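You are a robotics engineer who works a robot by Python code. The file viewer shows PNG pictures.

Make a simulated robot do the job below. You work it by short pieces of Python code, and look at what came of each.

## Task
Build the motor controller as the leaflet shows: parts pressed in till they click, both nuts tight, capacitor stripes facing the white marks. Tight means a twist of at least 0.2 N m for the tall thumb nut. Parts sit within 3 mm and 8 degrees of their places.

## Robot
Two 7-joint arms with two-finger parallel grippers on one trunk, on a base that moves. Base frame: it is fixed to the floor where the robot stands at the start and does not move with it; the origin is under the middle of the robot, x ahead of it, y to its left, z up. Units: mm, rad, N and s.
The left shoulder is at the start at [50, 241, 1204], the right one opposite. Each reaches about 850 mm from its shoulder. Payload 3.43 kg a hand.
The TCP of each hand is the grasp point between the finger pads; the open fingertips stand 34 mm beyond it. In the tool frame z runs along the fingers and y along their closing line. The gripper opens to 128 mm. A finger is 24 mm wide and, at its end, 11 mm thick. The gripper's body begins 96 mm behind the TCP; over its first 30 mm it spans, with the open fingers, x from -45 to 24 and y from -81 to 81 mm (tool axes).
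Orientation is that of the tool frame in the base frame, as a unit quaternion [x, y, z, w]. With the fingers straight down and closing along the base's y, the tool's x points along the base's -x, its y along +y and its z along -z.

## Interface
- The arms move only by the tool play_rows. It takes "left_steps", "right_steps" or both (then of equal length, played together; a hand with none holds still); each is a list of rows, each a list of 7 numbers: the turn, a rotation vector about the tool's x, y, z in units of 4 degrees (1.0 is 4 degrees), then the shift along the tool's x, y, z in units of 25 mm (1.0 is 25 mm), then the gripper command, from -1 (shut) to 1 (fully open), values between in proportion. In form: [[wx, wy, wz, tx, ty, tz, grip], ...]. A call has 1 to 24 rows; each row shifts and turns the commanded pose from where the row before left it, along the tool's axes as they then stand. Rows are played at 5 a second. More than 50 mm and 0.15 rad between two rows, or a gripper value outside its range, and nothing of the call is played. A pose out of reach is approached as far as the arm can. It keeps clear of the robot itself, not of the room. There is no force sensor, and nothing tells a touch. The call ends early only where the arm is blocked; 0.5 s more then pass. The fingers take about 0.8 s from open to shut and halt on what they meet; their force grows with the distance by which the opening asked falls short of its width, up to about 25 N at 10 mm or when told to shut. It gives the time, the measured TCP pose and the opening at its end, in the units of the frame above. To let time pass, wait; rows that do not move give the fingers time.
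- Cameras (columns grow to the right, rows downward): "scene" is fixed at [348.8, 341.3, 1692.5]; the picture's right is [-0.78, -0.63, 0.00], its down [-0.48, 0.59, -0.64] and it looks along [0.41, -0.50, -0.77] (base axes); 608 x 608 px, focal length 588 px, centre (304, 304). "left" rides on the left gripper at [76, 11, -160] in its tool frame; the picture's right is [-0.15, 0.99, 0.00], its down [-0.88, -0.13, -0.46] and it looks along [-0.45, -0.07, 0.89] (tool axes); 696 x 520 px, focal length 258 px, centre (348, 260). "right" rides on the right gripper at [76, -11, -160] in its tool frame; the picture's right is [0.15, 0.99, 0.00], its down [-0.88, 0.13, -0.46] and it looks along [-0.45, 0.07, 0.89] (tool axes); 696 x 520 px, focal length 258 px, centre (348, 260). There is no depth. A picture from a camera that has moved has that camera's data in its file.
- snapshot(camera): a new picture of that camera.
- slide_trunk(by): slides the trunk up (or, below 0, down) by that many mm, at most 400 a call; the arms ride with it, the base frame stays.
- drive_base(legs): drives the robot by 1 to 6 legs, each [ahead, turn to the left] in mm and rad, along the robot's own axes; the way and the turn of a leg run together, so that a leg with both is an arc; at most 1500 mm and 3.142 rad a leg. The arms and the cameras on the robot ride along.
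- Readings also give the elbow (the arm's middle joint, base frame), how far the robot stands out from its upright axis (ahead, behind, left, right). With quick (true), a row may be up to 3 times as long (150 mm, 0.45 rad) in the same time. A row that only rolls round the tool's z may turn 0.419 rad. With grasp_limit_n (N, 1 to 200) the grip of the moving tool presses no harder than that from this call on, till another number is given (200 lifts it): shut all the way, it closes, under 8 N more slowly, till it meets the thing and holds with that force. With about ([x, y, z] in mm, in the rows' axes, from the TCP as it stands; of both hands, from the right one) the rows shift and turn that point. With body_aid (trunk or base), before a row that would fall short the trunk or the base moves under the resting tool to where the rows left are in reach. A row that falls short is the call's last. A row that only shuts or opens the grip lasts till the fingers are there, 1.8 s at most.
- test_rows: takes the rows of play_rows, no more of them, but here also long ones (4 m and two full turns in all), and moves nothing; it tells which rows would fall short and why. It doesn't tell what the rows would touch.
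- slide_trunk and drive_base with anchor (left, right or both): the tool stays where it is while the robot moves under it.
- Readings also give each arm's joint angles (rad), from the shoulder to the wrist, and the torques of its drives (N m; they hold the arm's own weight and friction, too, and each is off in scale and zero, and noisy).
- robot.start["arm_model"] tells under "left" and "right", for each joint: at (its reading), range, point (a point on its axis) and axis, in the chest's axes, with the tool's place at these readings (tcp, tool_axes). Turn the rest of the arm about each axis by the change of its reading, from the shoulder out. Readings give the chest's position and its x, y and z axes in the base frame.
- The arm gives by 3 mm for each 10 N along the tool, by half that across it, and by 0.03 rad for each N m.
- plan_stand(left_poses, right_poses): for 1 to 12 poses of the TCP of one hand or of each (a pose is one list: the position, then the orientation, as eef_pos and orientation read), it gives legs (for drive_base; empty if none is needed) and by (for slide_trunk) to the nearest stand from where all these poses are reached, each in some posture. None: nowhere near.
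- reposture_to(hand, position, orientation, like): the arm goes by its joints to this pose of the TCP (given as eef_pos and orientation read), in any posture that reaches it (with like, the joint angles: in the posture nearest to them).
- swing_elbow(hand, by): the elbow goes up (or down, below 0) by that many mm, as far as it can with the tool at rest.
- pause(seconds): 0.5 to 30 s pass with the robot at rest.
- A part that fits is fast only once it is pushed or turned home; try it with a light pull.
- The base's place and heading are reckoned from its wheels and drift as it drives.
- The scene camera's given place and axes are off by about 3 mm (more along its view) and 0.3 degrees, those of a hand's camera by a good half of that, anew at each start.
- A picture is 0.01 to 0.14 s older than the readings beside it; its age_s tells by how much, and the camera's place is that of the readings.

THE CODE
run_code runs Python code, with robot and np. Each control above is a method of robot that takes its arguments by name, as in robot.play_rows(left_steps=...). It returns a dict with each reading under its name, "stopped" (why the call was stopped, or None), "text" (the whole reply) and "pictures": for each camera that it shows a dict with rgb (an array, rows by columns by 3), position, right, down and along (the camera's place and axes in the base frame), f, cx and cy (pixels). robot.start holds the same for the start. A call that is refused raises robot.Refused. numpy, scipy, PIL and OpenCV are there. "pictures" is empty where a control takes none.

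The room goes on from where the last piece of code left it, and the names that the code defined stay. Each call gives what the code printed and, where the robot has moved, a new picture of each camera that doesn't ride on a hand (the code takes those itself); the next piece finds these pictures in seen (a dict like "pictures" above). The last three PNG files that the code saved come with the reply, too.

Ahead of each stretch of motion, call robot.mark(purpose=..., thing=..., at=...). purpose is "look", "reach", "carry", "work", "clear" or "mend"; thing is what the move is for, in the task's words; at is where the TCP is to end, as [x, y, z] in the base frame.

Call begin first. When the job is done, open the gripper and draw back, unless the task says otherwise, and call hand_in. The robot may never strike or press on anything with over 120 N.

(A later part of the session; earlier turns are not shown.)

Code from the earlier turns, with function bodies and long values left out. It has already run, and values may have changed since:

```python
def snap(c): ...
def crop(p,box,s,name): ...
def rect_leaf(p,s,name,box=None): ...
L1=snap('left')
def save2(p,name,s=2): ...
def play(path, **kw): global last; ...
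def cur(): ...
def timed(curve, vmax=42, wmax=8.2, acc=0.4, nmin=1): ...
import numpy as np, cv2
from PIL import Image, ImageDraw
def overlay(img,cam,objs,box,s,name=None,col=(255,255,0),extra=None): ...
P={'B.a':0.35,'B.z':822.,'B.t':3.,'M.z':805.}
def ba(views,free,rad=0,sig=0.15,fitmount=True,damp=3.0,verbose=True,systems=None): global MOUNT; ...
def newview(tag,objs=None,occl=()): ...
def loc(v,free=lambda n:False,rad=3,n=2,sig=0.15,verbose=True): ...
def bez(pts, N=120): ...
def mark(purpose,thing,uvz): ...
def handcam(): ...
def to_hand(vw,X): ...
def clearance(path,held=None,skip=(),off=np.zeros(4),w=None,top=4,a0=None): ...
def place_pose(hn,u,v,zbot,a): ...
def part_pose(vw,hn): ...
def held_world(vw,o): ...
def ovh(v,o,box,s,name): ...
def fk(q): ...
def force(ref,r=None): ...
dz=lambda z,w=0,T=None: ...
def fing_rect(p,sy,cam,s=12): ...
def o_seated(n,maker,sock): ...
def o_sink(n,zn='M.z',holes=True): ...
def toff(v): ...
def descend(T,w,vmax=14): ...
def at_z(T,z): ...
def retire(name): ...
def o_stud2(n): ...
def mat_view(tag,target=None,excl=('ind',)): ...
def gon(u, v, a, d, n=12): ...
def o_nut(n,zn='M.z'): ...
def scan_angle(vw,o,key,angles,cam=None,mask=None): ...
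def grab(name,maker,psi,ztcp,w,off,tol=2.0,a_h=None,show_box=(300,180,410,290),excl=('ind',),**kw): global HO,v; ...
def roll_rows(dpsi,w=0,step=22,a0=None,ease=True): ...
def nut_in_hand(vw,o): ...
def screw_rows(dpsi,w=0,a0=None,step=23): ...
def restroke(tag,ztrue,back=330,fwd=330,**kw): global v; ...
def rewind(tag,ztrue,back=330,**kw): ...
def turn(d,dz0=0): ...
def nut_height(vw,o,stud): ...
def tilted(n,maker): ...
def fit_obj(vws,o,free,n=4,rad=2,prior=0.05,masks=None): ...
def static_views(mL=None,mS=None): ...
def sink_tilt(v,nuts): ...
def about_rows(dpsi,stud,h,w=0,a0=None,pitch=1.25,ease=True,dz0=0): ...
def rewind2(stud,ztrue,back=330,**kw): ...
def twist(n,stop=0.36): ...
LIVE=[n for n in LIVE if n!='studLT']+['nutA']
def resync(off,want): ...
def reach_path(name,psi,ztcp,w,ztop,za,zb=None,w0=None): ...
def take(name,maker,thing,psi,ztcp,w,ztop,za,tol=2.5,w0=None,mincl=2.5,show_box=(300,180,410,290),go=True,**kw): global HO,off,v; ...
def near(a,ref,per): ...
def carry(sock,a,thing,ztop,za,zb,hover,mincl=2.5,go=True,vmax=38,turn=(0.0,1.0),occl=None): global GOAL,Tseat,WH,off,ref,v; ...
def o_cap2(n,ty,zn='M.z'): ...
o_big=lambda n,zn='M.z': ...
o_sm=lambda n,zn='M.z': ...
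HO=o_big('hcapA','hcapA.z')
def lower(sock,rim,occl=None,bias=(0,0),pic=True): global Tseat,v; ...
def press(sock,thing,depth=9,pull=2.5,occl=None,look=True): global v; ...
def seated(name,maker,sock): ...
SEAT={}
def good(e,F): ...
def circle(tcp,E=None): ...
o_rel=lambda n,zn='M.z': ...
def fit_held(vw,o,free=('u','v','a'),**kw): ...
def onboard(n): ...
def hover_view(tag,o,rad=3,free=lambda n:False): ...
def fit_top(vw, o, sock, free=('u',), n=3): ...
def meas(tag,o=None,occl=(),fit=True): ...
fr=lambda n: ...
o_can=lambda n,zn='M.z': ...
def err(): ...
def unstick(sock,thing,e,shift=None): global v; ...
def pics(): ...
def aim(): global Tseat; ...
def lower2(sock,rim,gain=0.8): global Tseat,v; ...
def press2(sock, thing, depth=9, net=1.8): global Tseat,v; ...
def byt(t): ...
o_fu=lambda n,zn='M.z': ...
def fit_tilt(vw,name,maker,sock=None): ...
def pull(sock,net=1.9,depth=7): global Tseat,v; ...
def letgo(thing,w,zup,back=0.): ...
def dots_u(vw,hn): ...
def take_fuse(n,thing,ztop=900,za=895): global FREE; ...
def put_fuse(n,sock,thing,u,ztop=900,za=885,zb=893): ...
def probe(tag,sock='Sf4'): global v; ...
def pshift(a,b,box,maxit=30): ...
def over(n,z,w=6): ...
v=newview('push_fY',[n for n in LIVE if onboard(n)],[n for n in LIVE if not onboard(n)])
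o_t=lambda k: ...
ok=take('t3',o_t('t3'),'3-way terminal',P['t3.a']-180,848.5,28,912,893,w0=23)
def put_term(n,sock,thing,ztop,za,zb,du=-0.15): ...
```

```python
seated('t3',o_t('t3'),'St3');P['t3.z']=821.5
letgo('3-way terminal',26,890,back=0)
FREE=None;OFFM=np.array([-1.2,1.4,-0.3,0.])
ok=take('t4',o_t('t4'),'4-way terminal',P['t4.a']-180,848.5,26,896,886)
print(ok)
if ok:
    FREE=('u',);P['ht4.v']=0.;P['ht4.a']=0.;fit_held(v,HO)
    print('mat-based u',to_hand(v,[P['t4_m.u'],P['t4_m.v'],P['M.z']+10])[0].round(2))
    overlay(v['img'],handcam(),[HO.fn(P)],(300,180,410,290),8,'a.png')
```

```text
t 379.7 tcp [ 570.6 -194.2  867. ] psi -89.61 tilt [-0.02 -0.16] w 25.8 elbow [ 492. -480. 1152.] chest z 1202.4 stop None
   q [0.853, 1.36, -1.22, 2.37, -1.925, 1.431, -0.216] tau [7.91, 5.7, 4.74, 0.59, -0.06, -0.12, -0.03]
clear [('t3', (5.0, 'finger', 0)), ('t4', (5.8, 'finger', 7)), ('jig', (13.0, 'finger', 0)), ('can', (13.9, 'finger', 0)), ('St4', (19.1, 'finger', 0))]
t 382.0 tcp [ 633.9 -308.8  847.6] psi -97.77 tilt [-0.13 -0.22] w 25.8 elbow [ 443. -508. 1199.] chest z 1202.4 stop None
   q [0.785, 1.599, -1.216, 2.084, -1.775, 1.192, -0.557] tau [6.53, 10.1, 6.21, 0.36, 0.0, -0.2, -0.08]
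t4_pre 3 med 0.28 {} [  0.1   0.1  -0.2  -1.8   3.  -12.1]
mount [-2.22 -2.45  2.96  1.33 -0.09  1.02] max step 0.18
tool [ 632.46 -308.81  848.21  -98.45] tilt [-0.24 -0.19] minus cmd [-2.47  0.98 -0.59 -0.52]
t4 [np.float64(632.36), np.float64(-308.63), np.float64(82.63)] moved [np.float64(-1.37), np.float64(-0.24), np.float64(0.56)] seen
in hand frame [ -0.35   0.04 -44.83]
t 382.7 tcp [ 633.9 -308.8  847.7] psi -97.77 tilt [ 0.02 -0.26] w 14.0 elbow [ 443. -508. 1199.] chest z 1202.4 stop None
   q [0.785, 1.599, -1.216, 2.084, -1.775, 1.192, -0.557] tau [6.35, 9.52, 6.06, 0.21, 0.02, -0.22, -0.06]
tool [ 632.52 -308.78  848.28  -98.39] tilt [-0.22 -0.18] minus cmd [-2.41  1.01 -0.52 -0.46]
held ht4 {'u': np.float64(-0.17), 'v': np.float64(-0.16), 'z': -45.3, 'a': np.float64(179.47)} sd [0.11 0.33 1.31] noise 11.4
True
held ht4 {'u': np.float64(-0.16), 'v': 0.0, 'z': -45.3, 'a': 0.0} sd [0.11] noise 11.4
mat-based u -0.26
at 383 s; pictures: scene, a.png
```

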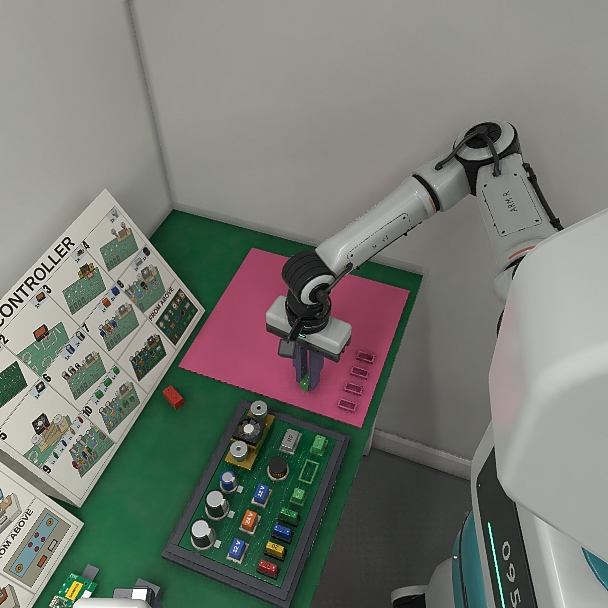

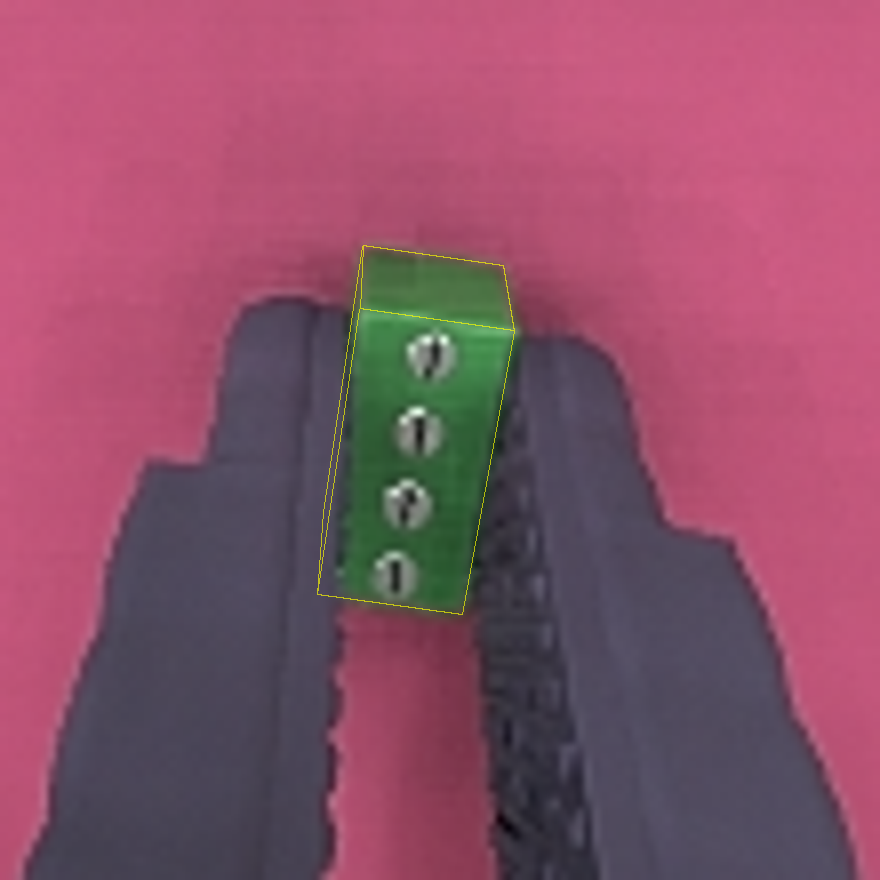

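```python
OFFB=np.array([-0.3,1.1,-0.4,-0.1])
print(put_term('t4','St4','4-way terminal',905,880,898))
```

```text
10 rows to [ 570.9 -147.1  866.6  -89.5    0. ]
clear [('St4', (4.6, 'held', 8)), ('jig', (9.5, 'held', 8)), ('ind', (14.6, 'finger', 9)), ('t3', (16.7, 'held', 6)), ('t2', (18.8, 'held', 8)), ('can', (19.6, 'finger', 8))]
t 384.9 tcp [ 569.8 -145.7  876.7] psi -89.77 tilt [0.09 0.07] w 14.0 elbow [ 529. -442. 1123.] chest z 1202.4 stop None
   q [0.916, 1.169, -1.22, 2.353, -1.925, 1.559, -0.086] tau [8.43, 5.39, 5.81, 0.54, -0.01, -0.34, -0.1]
ht4_hover 13 med 0.18 {} [ 0.5  0.9  0.5  1.4 -1.9 -1.5]
mount [-2.22 -2.45  2.96  1.33 -0.09  1.02] 
tool [ 570.1  -145.28  876.92  -89.79] tilt [0.09 0.07] minus cmd [-0.78  1.86 -0.18 -0.29]
held ht4 {'u': np.float64(-0.3), 'v': 0.0, 'z': -45.3, 'a': 0.0} sd [0.11] noise 11.2
part [ 570.17 -144.93  831.62  -89.79] goal [ 570.57 -145.88  820.9   -89.6 ]
corr [  0.4   -1.03 -10.72   0.19]
t 385.6 tcp [ 569.8 -148.1  873.7] psi -89.20 tilt [0. 0.] w 14.0 elbow [ 525. -444. 1122.] chest z 1202.4 stop None
   q [0.906, 1.173, -1.225, 2.347, -1.937, 1.546, -0.101] tau [8.44, 4.24, 4.89, 1.05, -0.04, -0.3, -0.04]
ht4_rim 12 med 0.17 {} [ 1.   0.8 -0.2 -1.5 -1.5 -1.9]
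mount [-2.22 -2.45  2.96  1.33 -0.09  1.02] 
tool [ 570.77 -146.9   872.8   -89.29] tilt [0.06 0.08] minus cmd [-0.51  1.27 -0.18  0.03]
  in hand u: top fit [-0.11] kept -0.38
  part [ 570.82 -146.46  827.51  -89.29]
corr [-0.24  0.58 -6.6  -0.31]
t 386.5 tcp [ 570.3 -146.8  866.1] psi -89.61 tilt [0. 0.] w 14.0 elbow [ 526. -441. 1123.] chest z 1202.5 stop None
   q [0.894, 1.166, -1.234, 2.337, -1.957, 1.536, -0.093] tau [7.61, 3.57, 3.47, 0.52, -0.13, -0.46, -0.08]
force on part (U,V,Z) [-0.7  1.5 -7.4] torque [-0.19 -0.22 -0.  ]
ht4_seat 13 med 0.15 {} [ 0.2  0.6  0.5 -0.7 -0.8 -2.5]
mount [-2.22 -2.45  2.96  1.33 -0.09  1.02] 
tool [ 570.61 -145.93  866.64  -89.86] tilt [0.04 0.01] minus cmd [-0.48  1.78  1.27 -0.3 ]
  in hand u: top fit [-0.03] kept -0.38
  part [ 570.64 -145.54  821.35  -89.86]
  minus goal [ 0.06  0.34  0.44 -0.26]
t 387.6 tcp [ 570.4 -146.7  865.7] psi -89.61 tilt [ 0.07 -0.09] w 14.0 elbow [ 526. -442. 1120.] chest z 1202.7 stop None
   q [0.89, 1.162, -1.234, 2.334, -1.962, 1.536, -0.094] tau [1.44, 2.59, -0.99, -1.23, -0.54, -1.44, -0.02]
force on part (U,V,Z) [  0.2   5.3 -31.4] torque [-0.15 -0.44 -0.05]
ht4_press 13 med 0.16 {} [ 0.6  1.   0.5 -2.  -0.5 -0.1]
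mount [-2.22 -2.45  2.96  1.33 -0.09  1.02] 
tool [ 570.64 -146.06  865.75  -89.83] tilt [ 0.14 -0.11] minus cmd [-0.45  1.65  8.38 -0.27]
  in hand u: top fit [-0.04] kept -0.38
  part [ 570.75 -145.76  820.45  -89.83]
  neutral moved to 865.93
t 388.5 tcp [ 570.5 -146.8  865.8] psi -89.70 tilt [-0.02 -0.16] w 13.9 elbow [ 525. -443. 1118.] chest z 1201.9 stop None
   q [0.89, 1.164, -1.232, 2.339, -1.958, 1.539, -0.089] tau [10.71, 5.67, 6.63, 1.73, 0.18, 0.13, -0.06]
force on part (U,V,Z) [-1.4 -1.6  8.1] torque [-0.06 -0.08 -0.03]
ht4_pull 13 med 0.16 {} [ 0.5  0.6  0.4 -0.7 -1.5 -2.1]
mount [-2.22 -2.45  2.96  1.33 -0.09  1.02] 
tool [ 570.66 -146.02  865.82  -89.89] tilt [ 0.08 -0.11] minus cmd [-0.43  1.68 -2.41 -0.33]
  in hand u: top fit [-0.07] kept -0.38
  part [ 570.72 -145.74  820.52  -89.89]
  minus goal [ 0.15  0.15 -0.38 -0.29] RISE 0.07 of 2.3
True
at 389 s; pictures: scene, a.png, b.png
```

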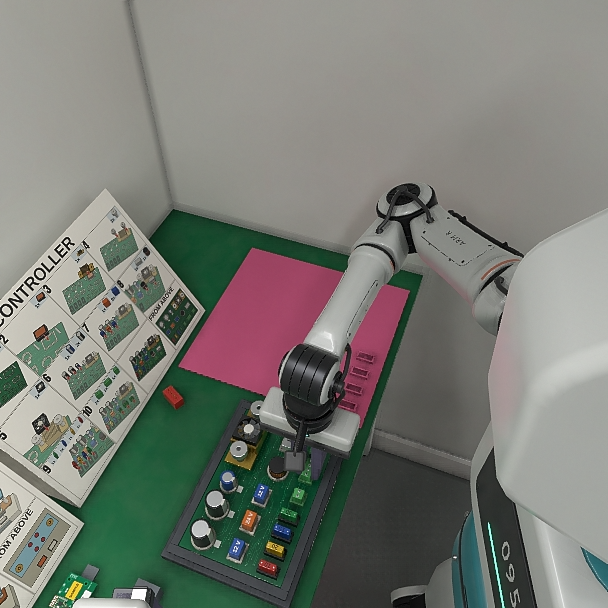

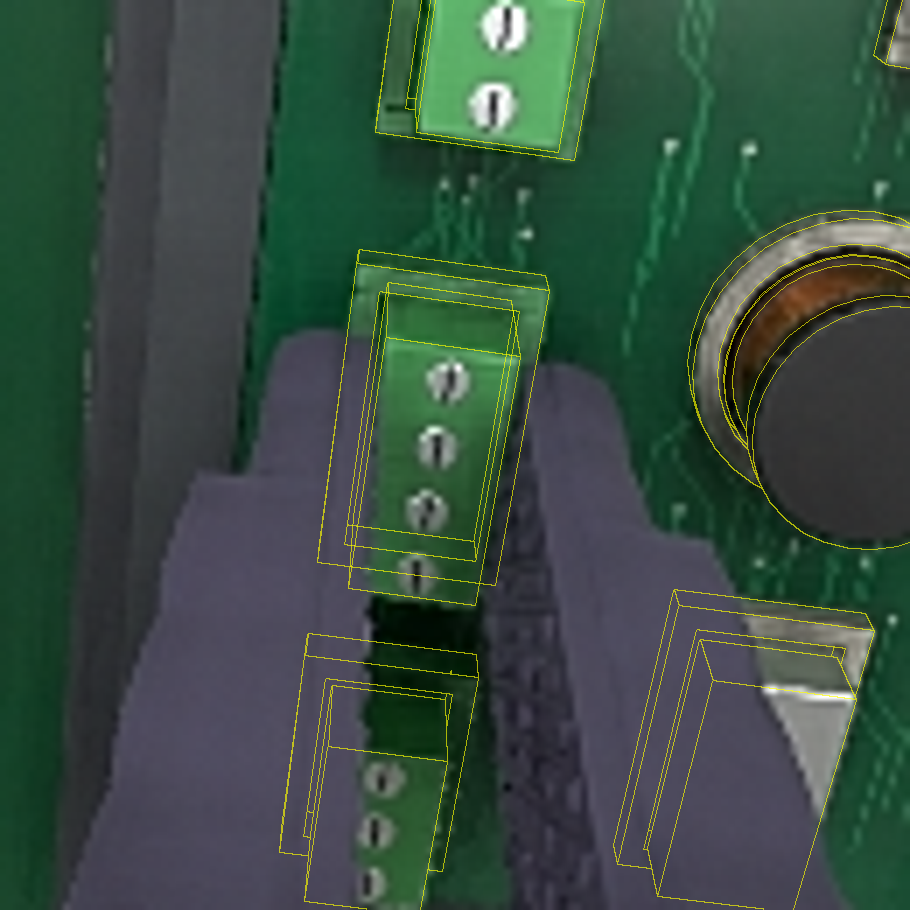

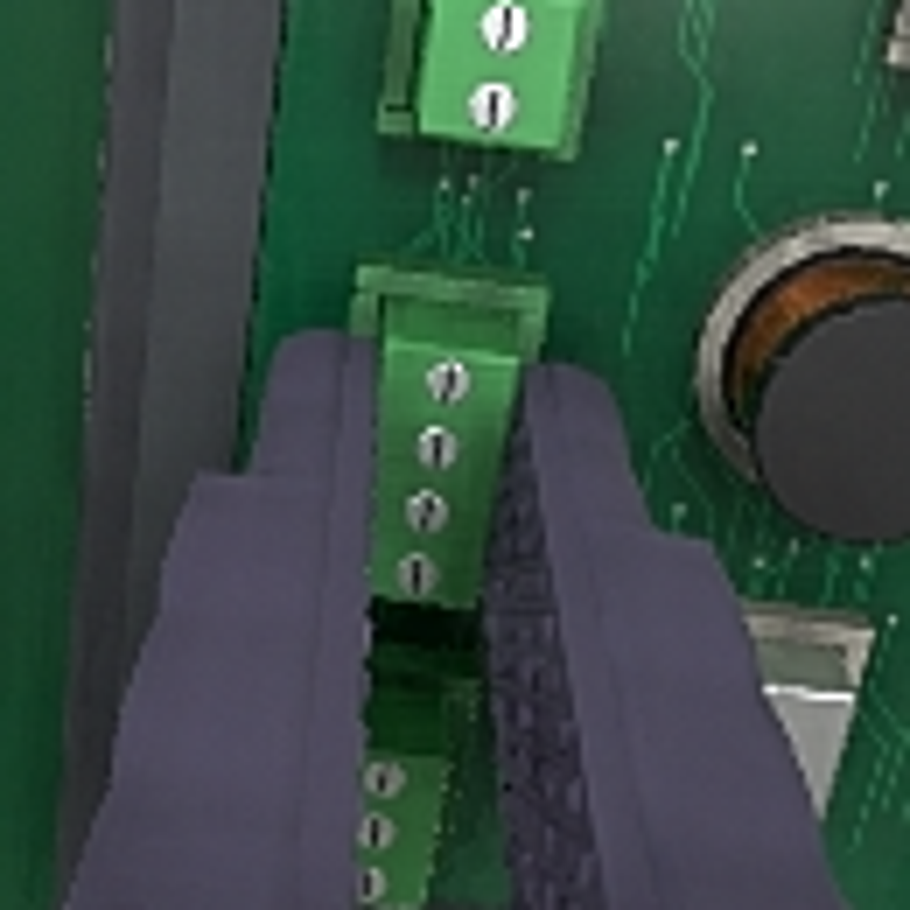

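```python
seated('t4',o_t('t4'),'St4');P['t4.z']=821.5
T=np.array([595,-150,1010,-89.6,128.])
mark('clear','4-way terminal',T)
play([dz(0),dz(0,26)])
c0=cur();path=timed(bez([c0,at_z(c0,935),T]),vmax=36)
for x in path: x[4]=26 if x[2]<925 else 128
path.append(path[-1].copy())
print(np.array(path).round(0));cl=clearance(path,off=OFFB,top=4);print(play(path,test=True))
if cl>2.5:
    play(path)
    v=newview('final',[n for n in LIVE if onboard(n)],[n for n in LIVE if not onboard(n)]);off=loc(v,rad=3)
    crop(v['p'],(220,0,480,260),5,'a.png');save2(snap('left'),'b.png')
```

```text
t 389.4 tcp [ 570.6 -146.8  866.1] psi -89.70 tilt [-0.02 -0.16] w 25.8 elbow [ 526. -442. 1120.] chest z 1202.2 stop None
   q [0.89, 1.164, -1.232, 2.337, -1.958, 1.538, -0.091] tau [9.23, 5.3, 4.95, 0.87, -0.01, -0.26, -0.07]
[[ 571. -148.  878.  -90.   26.]
 [ 573. -148.  903.  -90.   26.]
 [ 577. -148.  934.  -90.  128.]
 [ 583. -149.  964.  -90.  128.]
 [ 589. -149.  989.  -90.  128.]
 [ 593. -150. 1004.  -90.  128.]
 [ 595. -150. 1010.  -90.  128.]
 [ 595. -150. 1010.  -90.  128.]]
clear [('t4', (5.5, 'finger', 0)), ('ind', (8.4, 'finger', 0)), ('jig', (11.3, 'finger', 0)), ('can', (12.1, 'finger', 0))]
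every row is in reach
t 391.6 tcp [ 595.6 -149.6 1009.4] psi -89.77 tilt [0.25 0.04] w 127.7 elbow [ 547. -435. 1167.] chest z 1201.1 stop None
   q [1.23, 1.159, -1.016, 2.316, -1.51, 1.836, -0.098] tau [9.78, 2.63, 5.62, -1.07, 0.06, -0.23, -0.08]
final 18 med 0.11 {} [ 0.2  0.7  0.2 -0.6  0.2 -1.4]
mount [-2.22 -2.45  2.96  1.33 -0.09  1.02] 
tool [ 594.78 -149.08 1009.55  -89.81] tilt [0.18 0.12] minus cmd [-0.22  0.92 -0.45 -0.21]
at 392 s; pictures: scene, a.png, b.png
```

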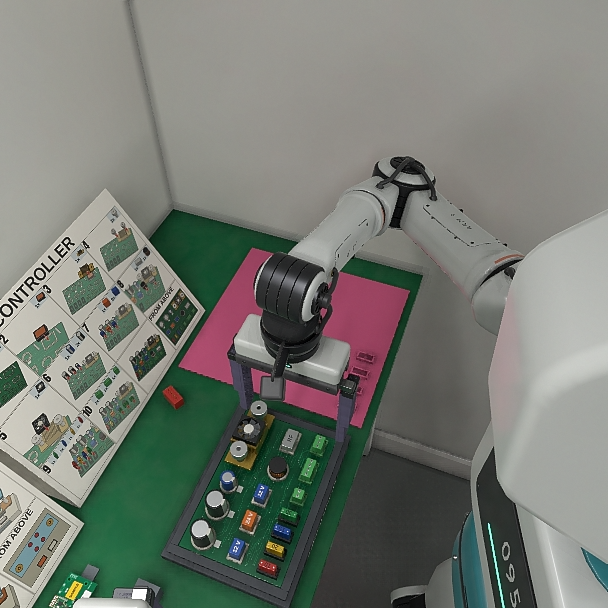

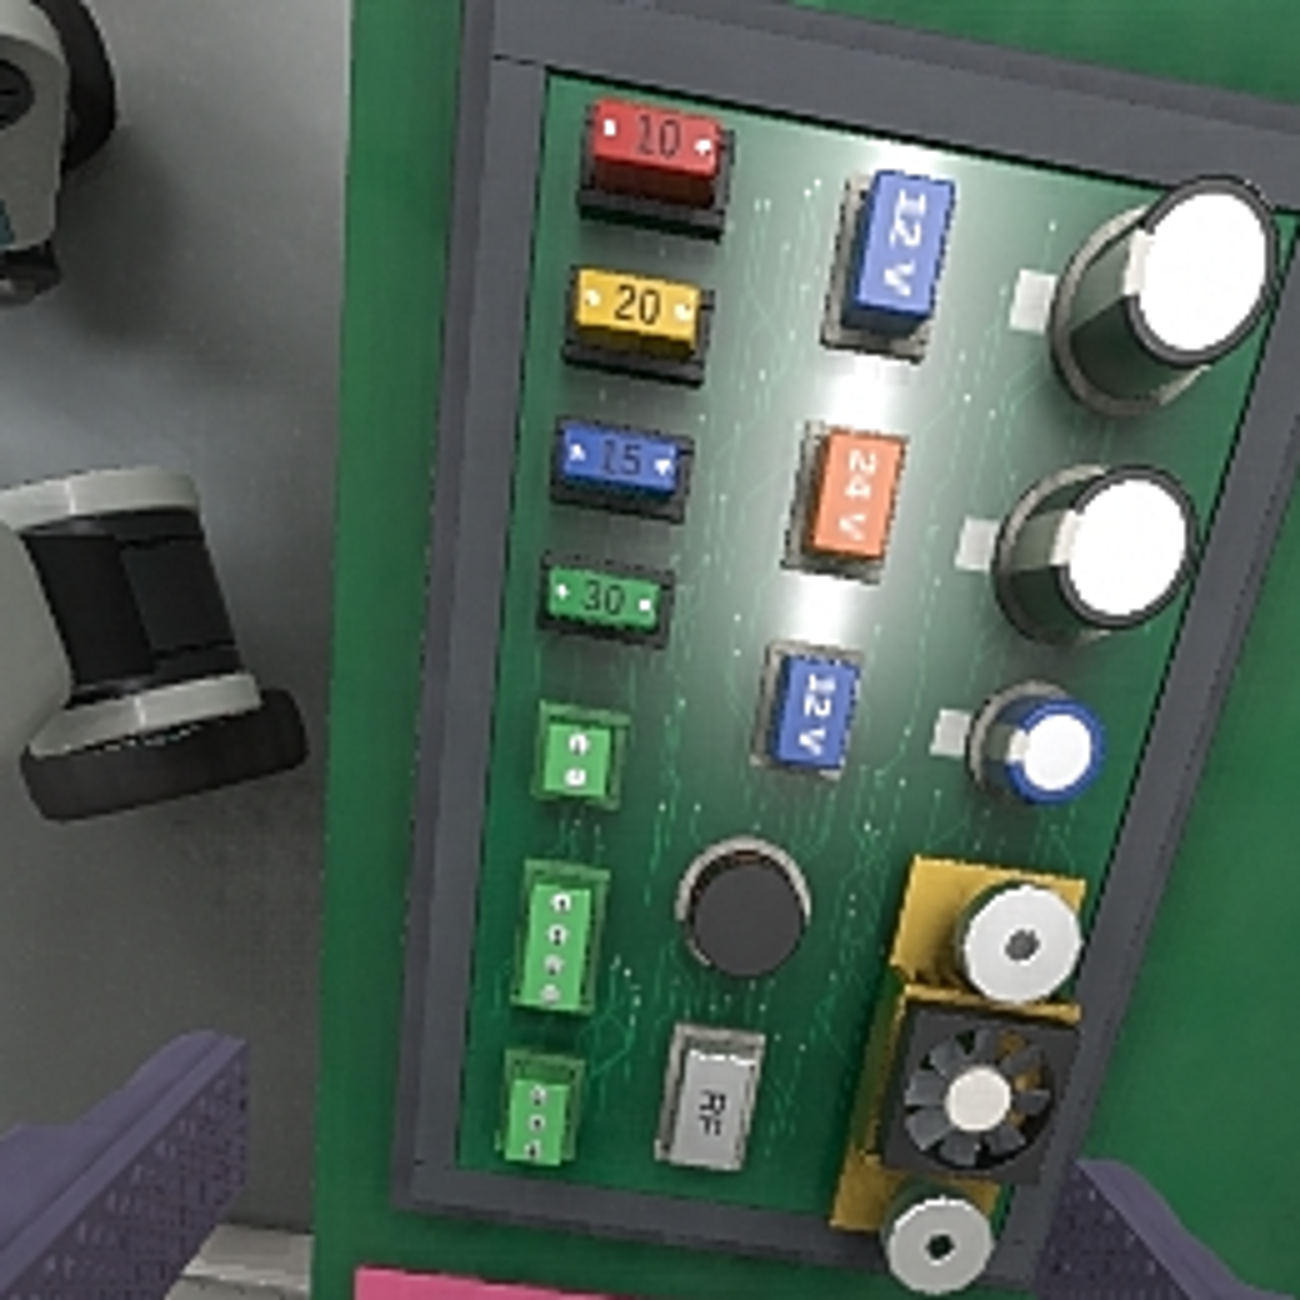

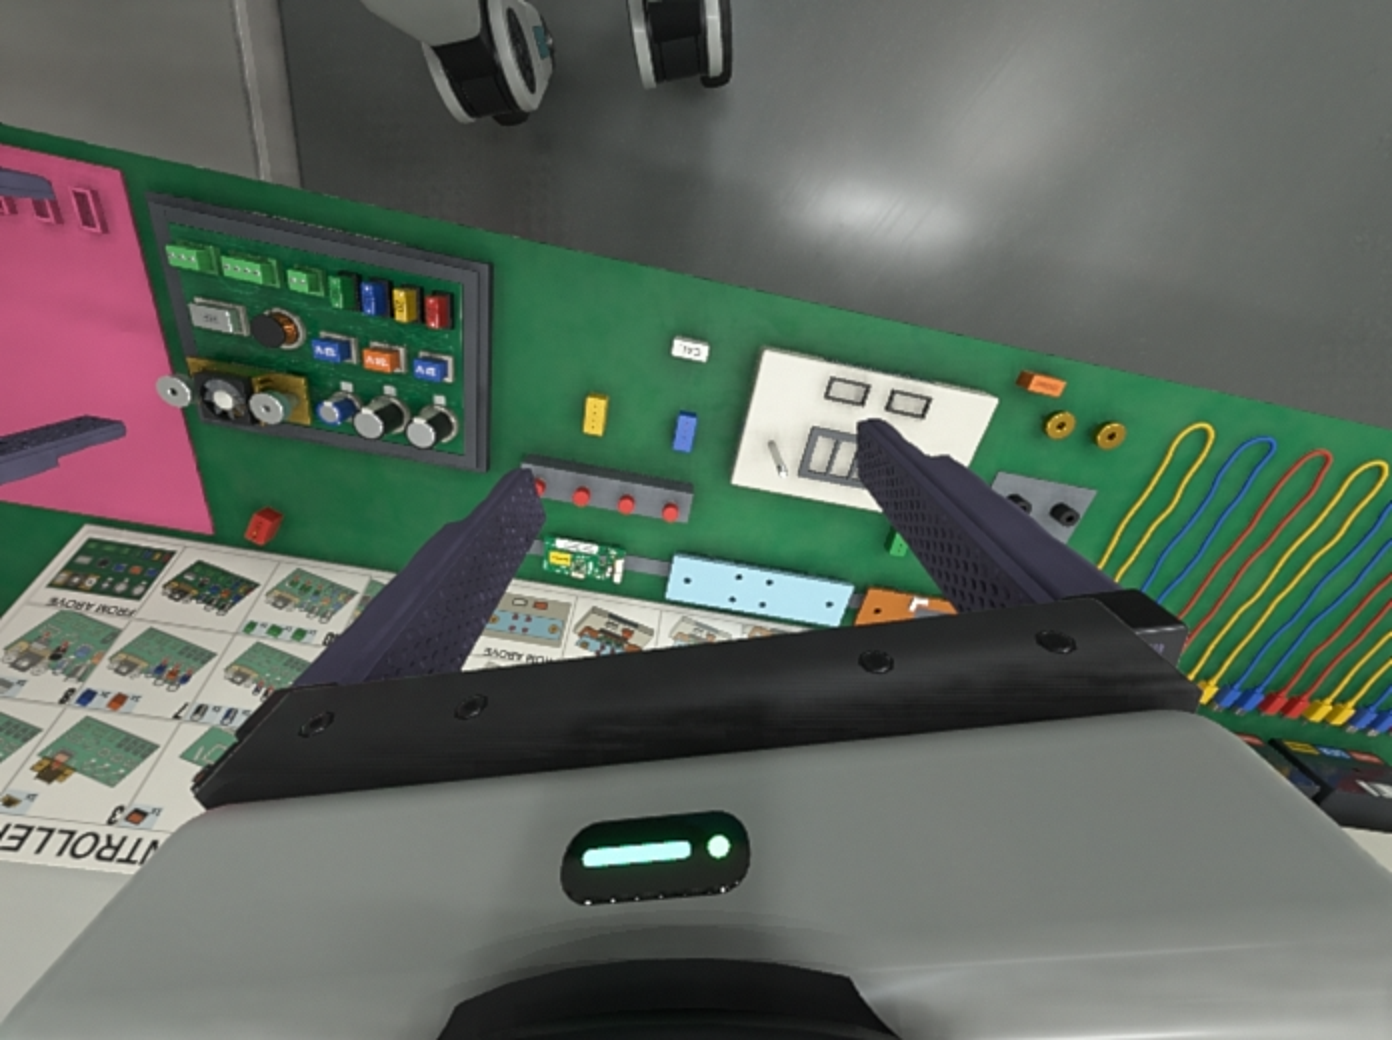

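```python
names=list(SEAT)+['fan']
for it in range(3): ba([v],lambda n:n.split('.')[0] in names and n.split('.')[1] in 'uva',rad=0,fitmount=False,verbose=False)
want={'capA':(180.6,360),'capB':(180.6,360),'capC':(180.6,360),'fR':(0.4,180),'fY':(0.4,180),'fB':(0.4,180),'fG':(0.4,180),'t2':(0.4,90)}
for n in names:
    s=SEAT[n][0] if n in SEAT else 'sink';a0,per=want.get(n,(90.4,90 if n=='fan' else 180))
    print('%-6s du %.1f dv %.1f da %s'%(n,P[n+'.u']-P[s+'.u'],P[n+'.v']-P[s+'.v'],'-' if n=='ind' else '%.1f'%((P[n+'.a']-a0+per/2)%per-per/2)))
# the leaflet's top view from the closest stored picture
w_=byt('capA_pre');pl=w_['p']
rect_leaf(pl,8,'a.png',box=(305,412,5,95))
Lnow=snap('left');d=np.abs(Lnow['rgb'].astype(float)-L1['rgb'].astype(float)).max(2)
print('left camera moved',np.round(np.array(Lnow['position'])-np.array(L1['position']),1))
Image.fromarray(np.vstack([L1['rgb'][60:400],Lnow['rgb'][60:400]])).resize((696*2,680*2),Image.BICUBIC).save('b.png')
```

```text
capA   du -0.6 dv -0.5 da 1.0
capB   du -0.2 dv -0.2 da -0.7
capC   du -0.2 dv -0.2 da -1.1
relO   du -0.4 dv 0.0 da 1.4
relB1  du 0.2 dv -0.2 da 0.1
relB2  du 0.3 dv 0.4 da 2.3
can    du 0.2 dv -0.0 da 0.3
ind    du 0.8 dv -0.9 da -
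fR     du -0.4 dv -0.5 da 0.5
fY     du -0.1 dv -0.5 da 1.0
fB     du -0.3 dv -0.5 da 0.0
fG     du -0.4 dv -0.6 da 1.8
t2     du 0.3 dv -0.1 da 1.1
t3     du 0.7 dv 0.1 da 0.4
t4     du 0.6 dv -0.0 da 0.0
fan    du 0.3 dv -0.2 da 0.5
416.3307969256703 298.23065802423736
left camera moved [ 1.1 -0.8  1.3]
at 392 s; pictures: a.png, b.png
```

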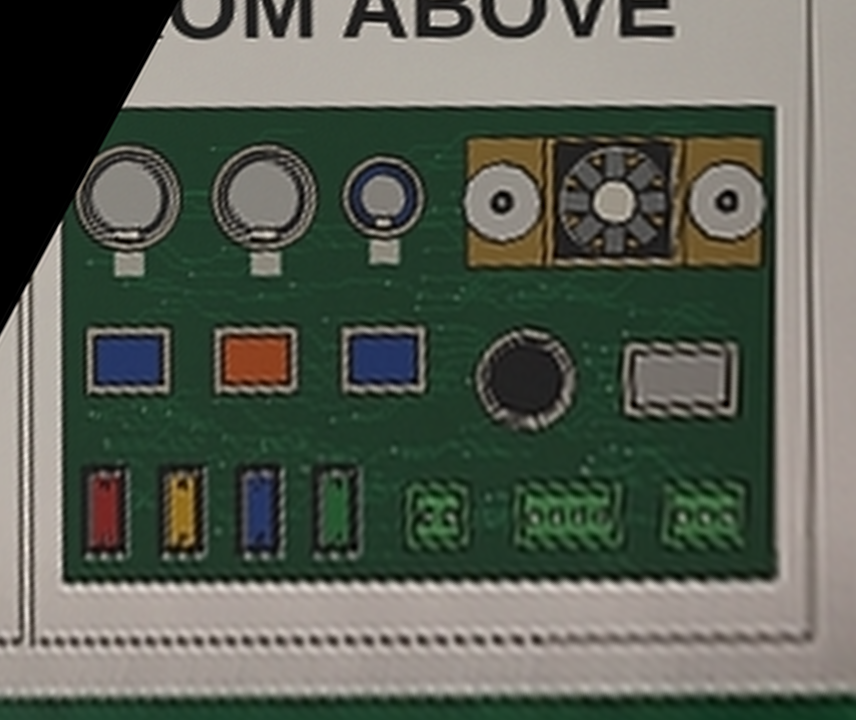

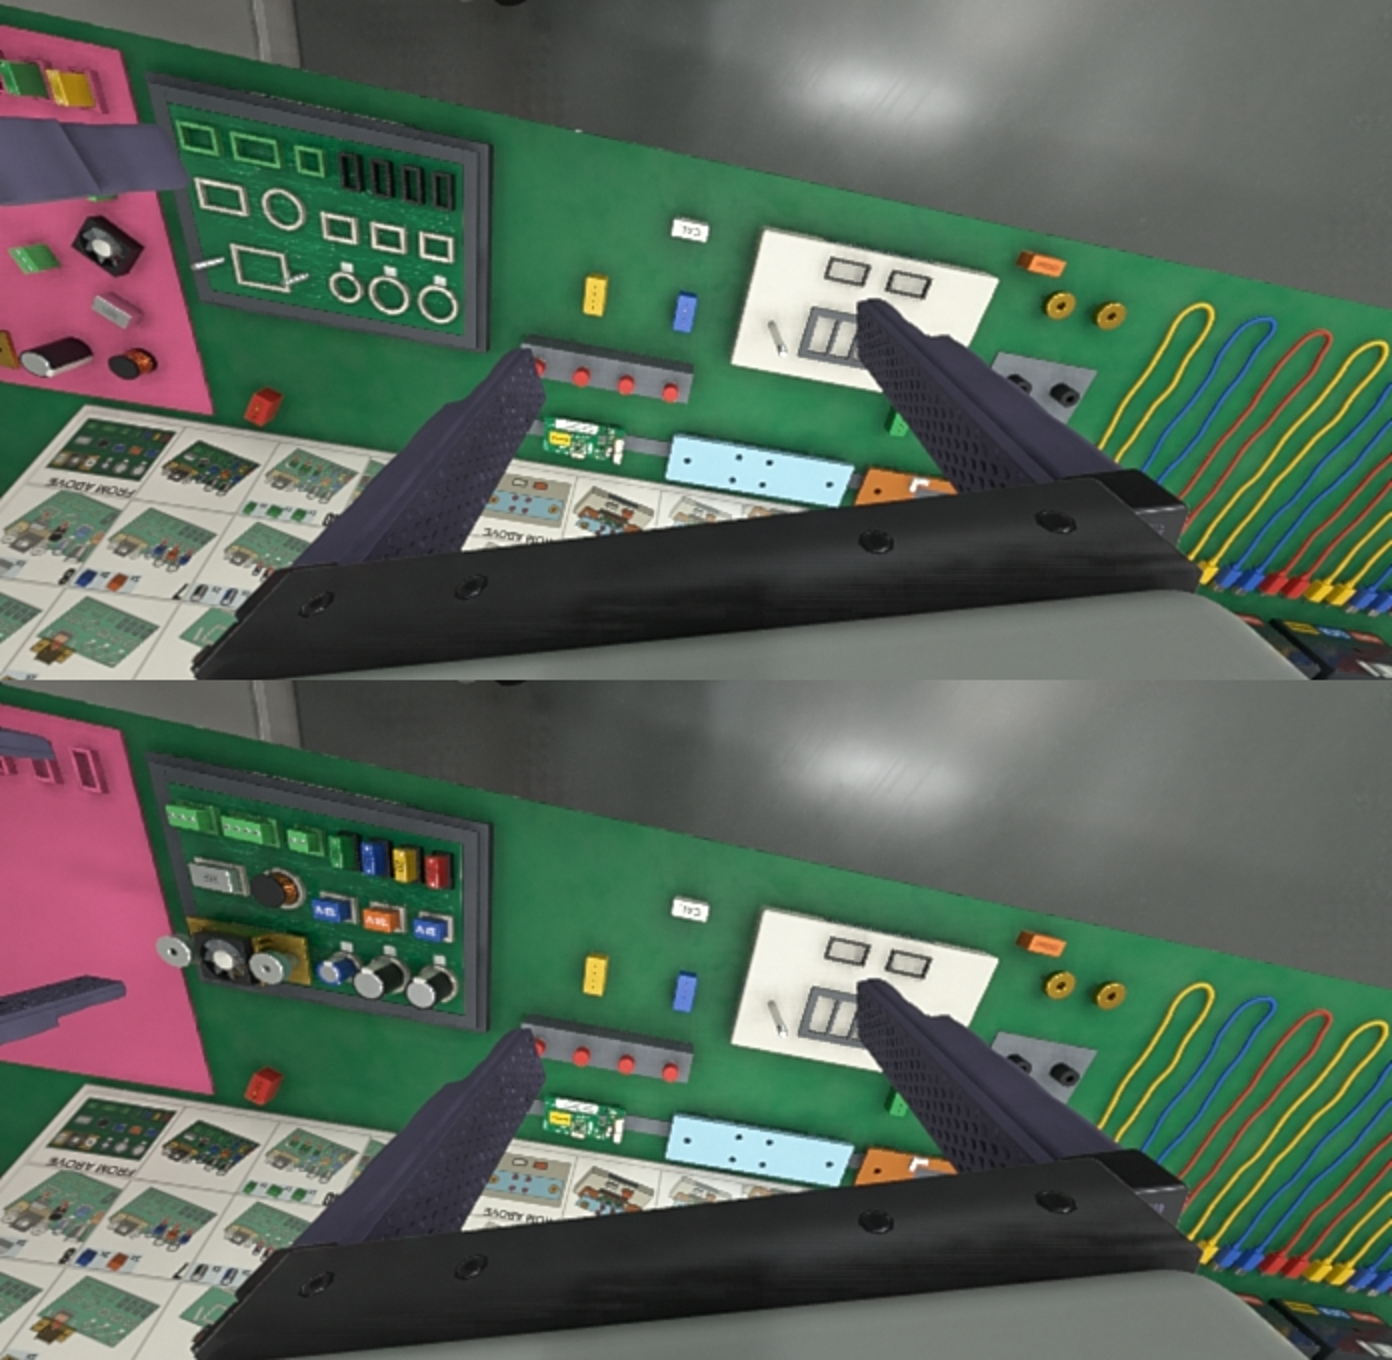

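Request:
hand_in()

```text
Handed in.
```

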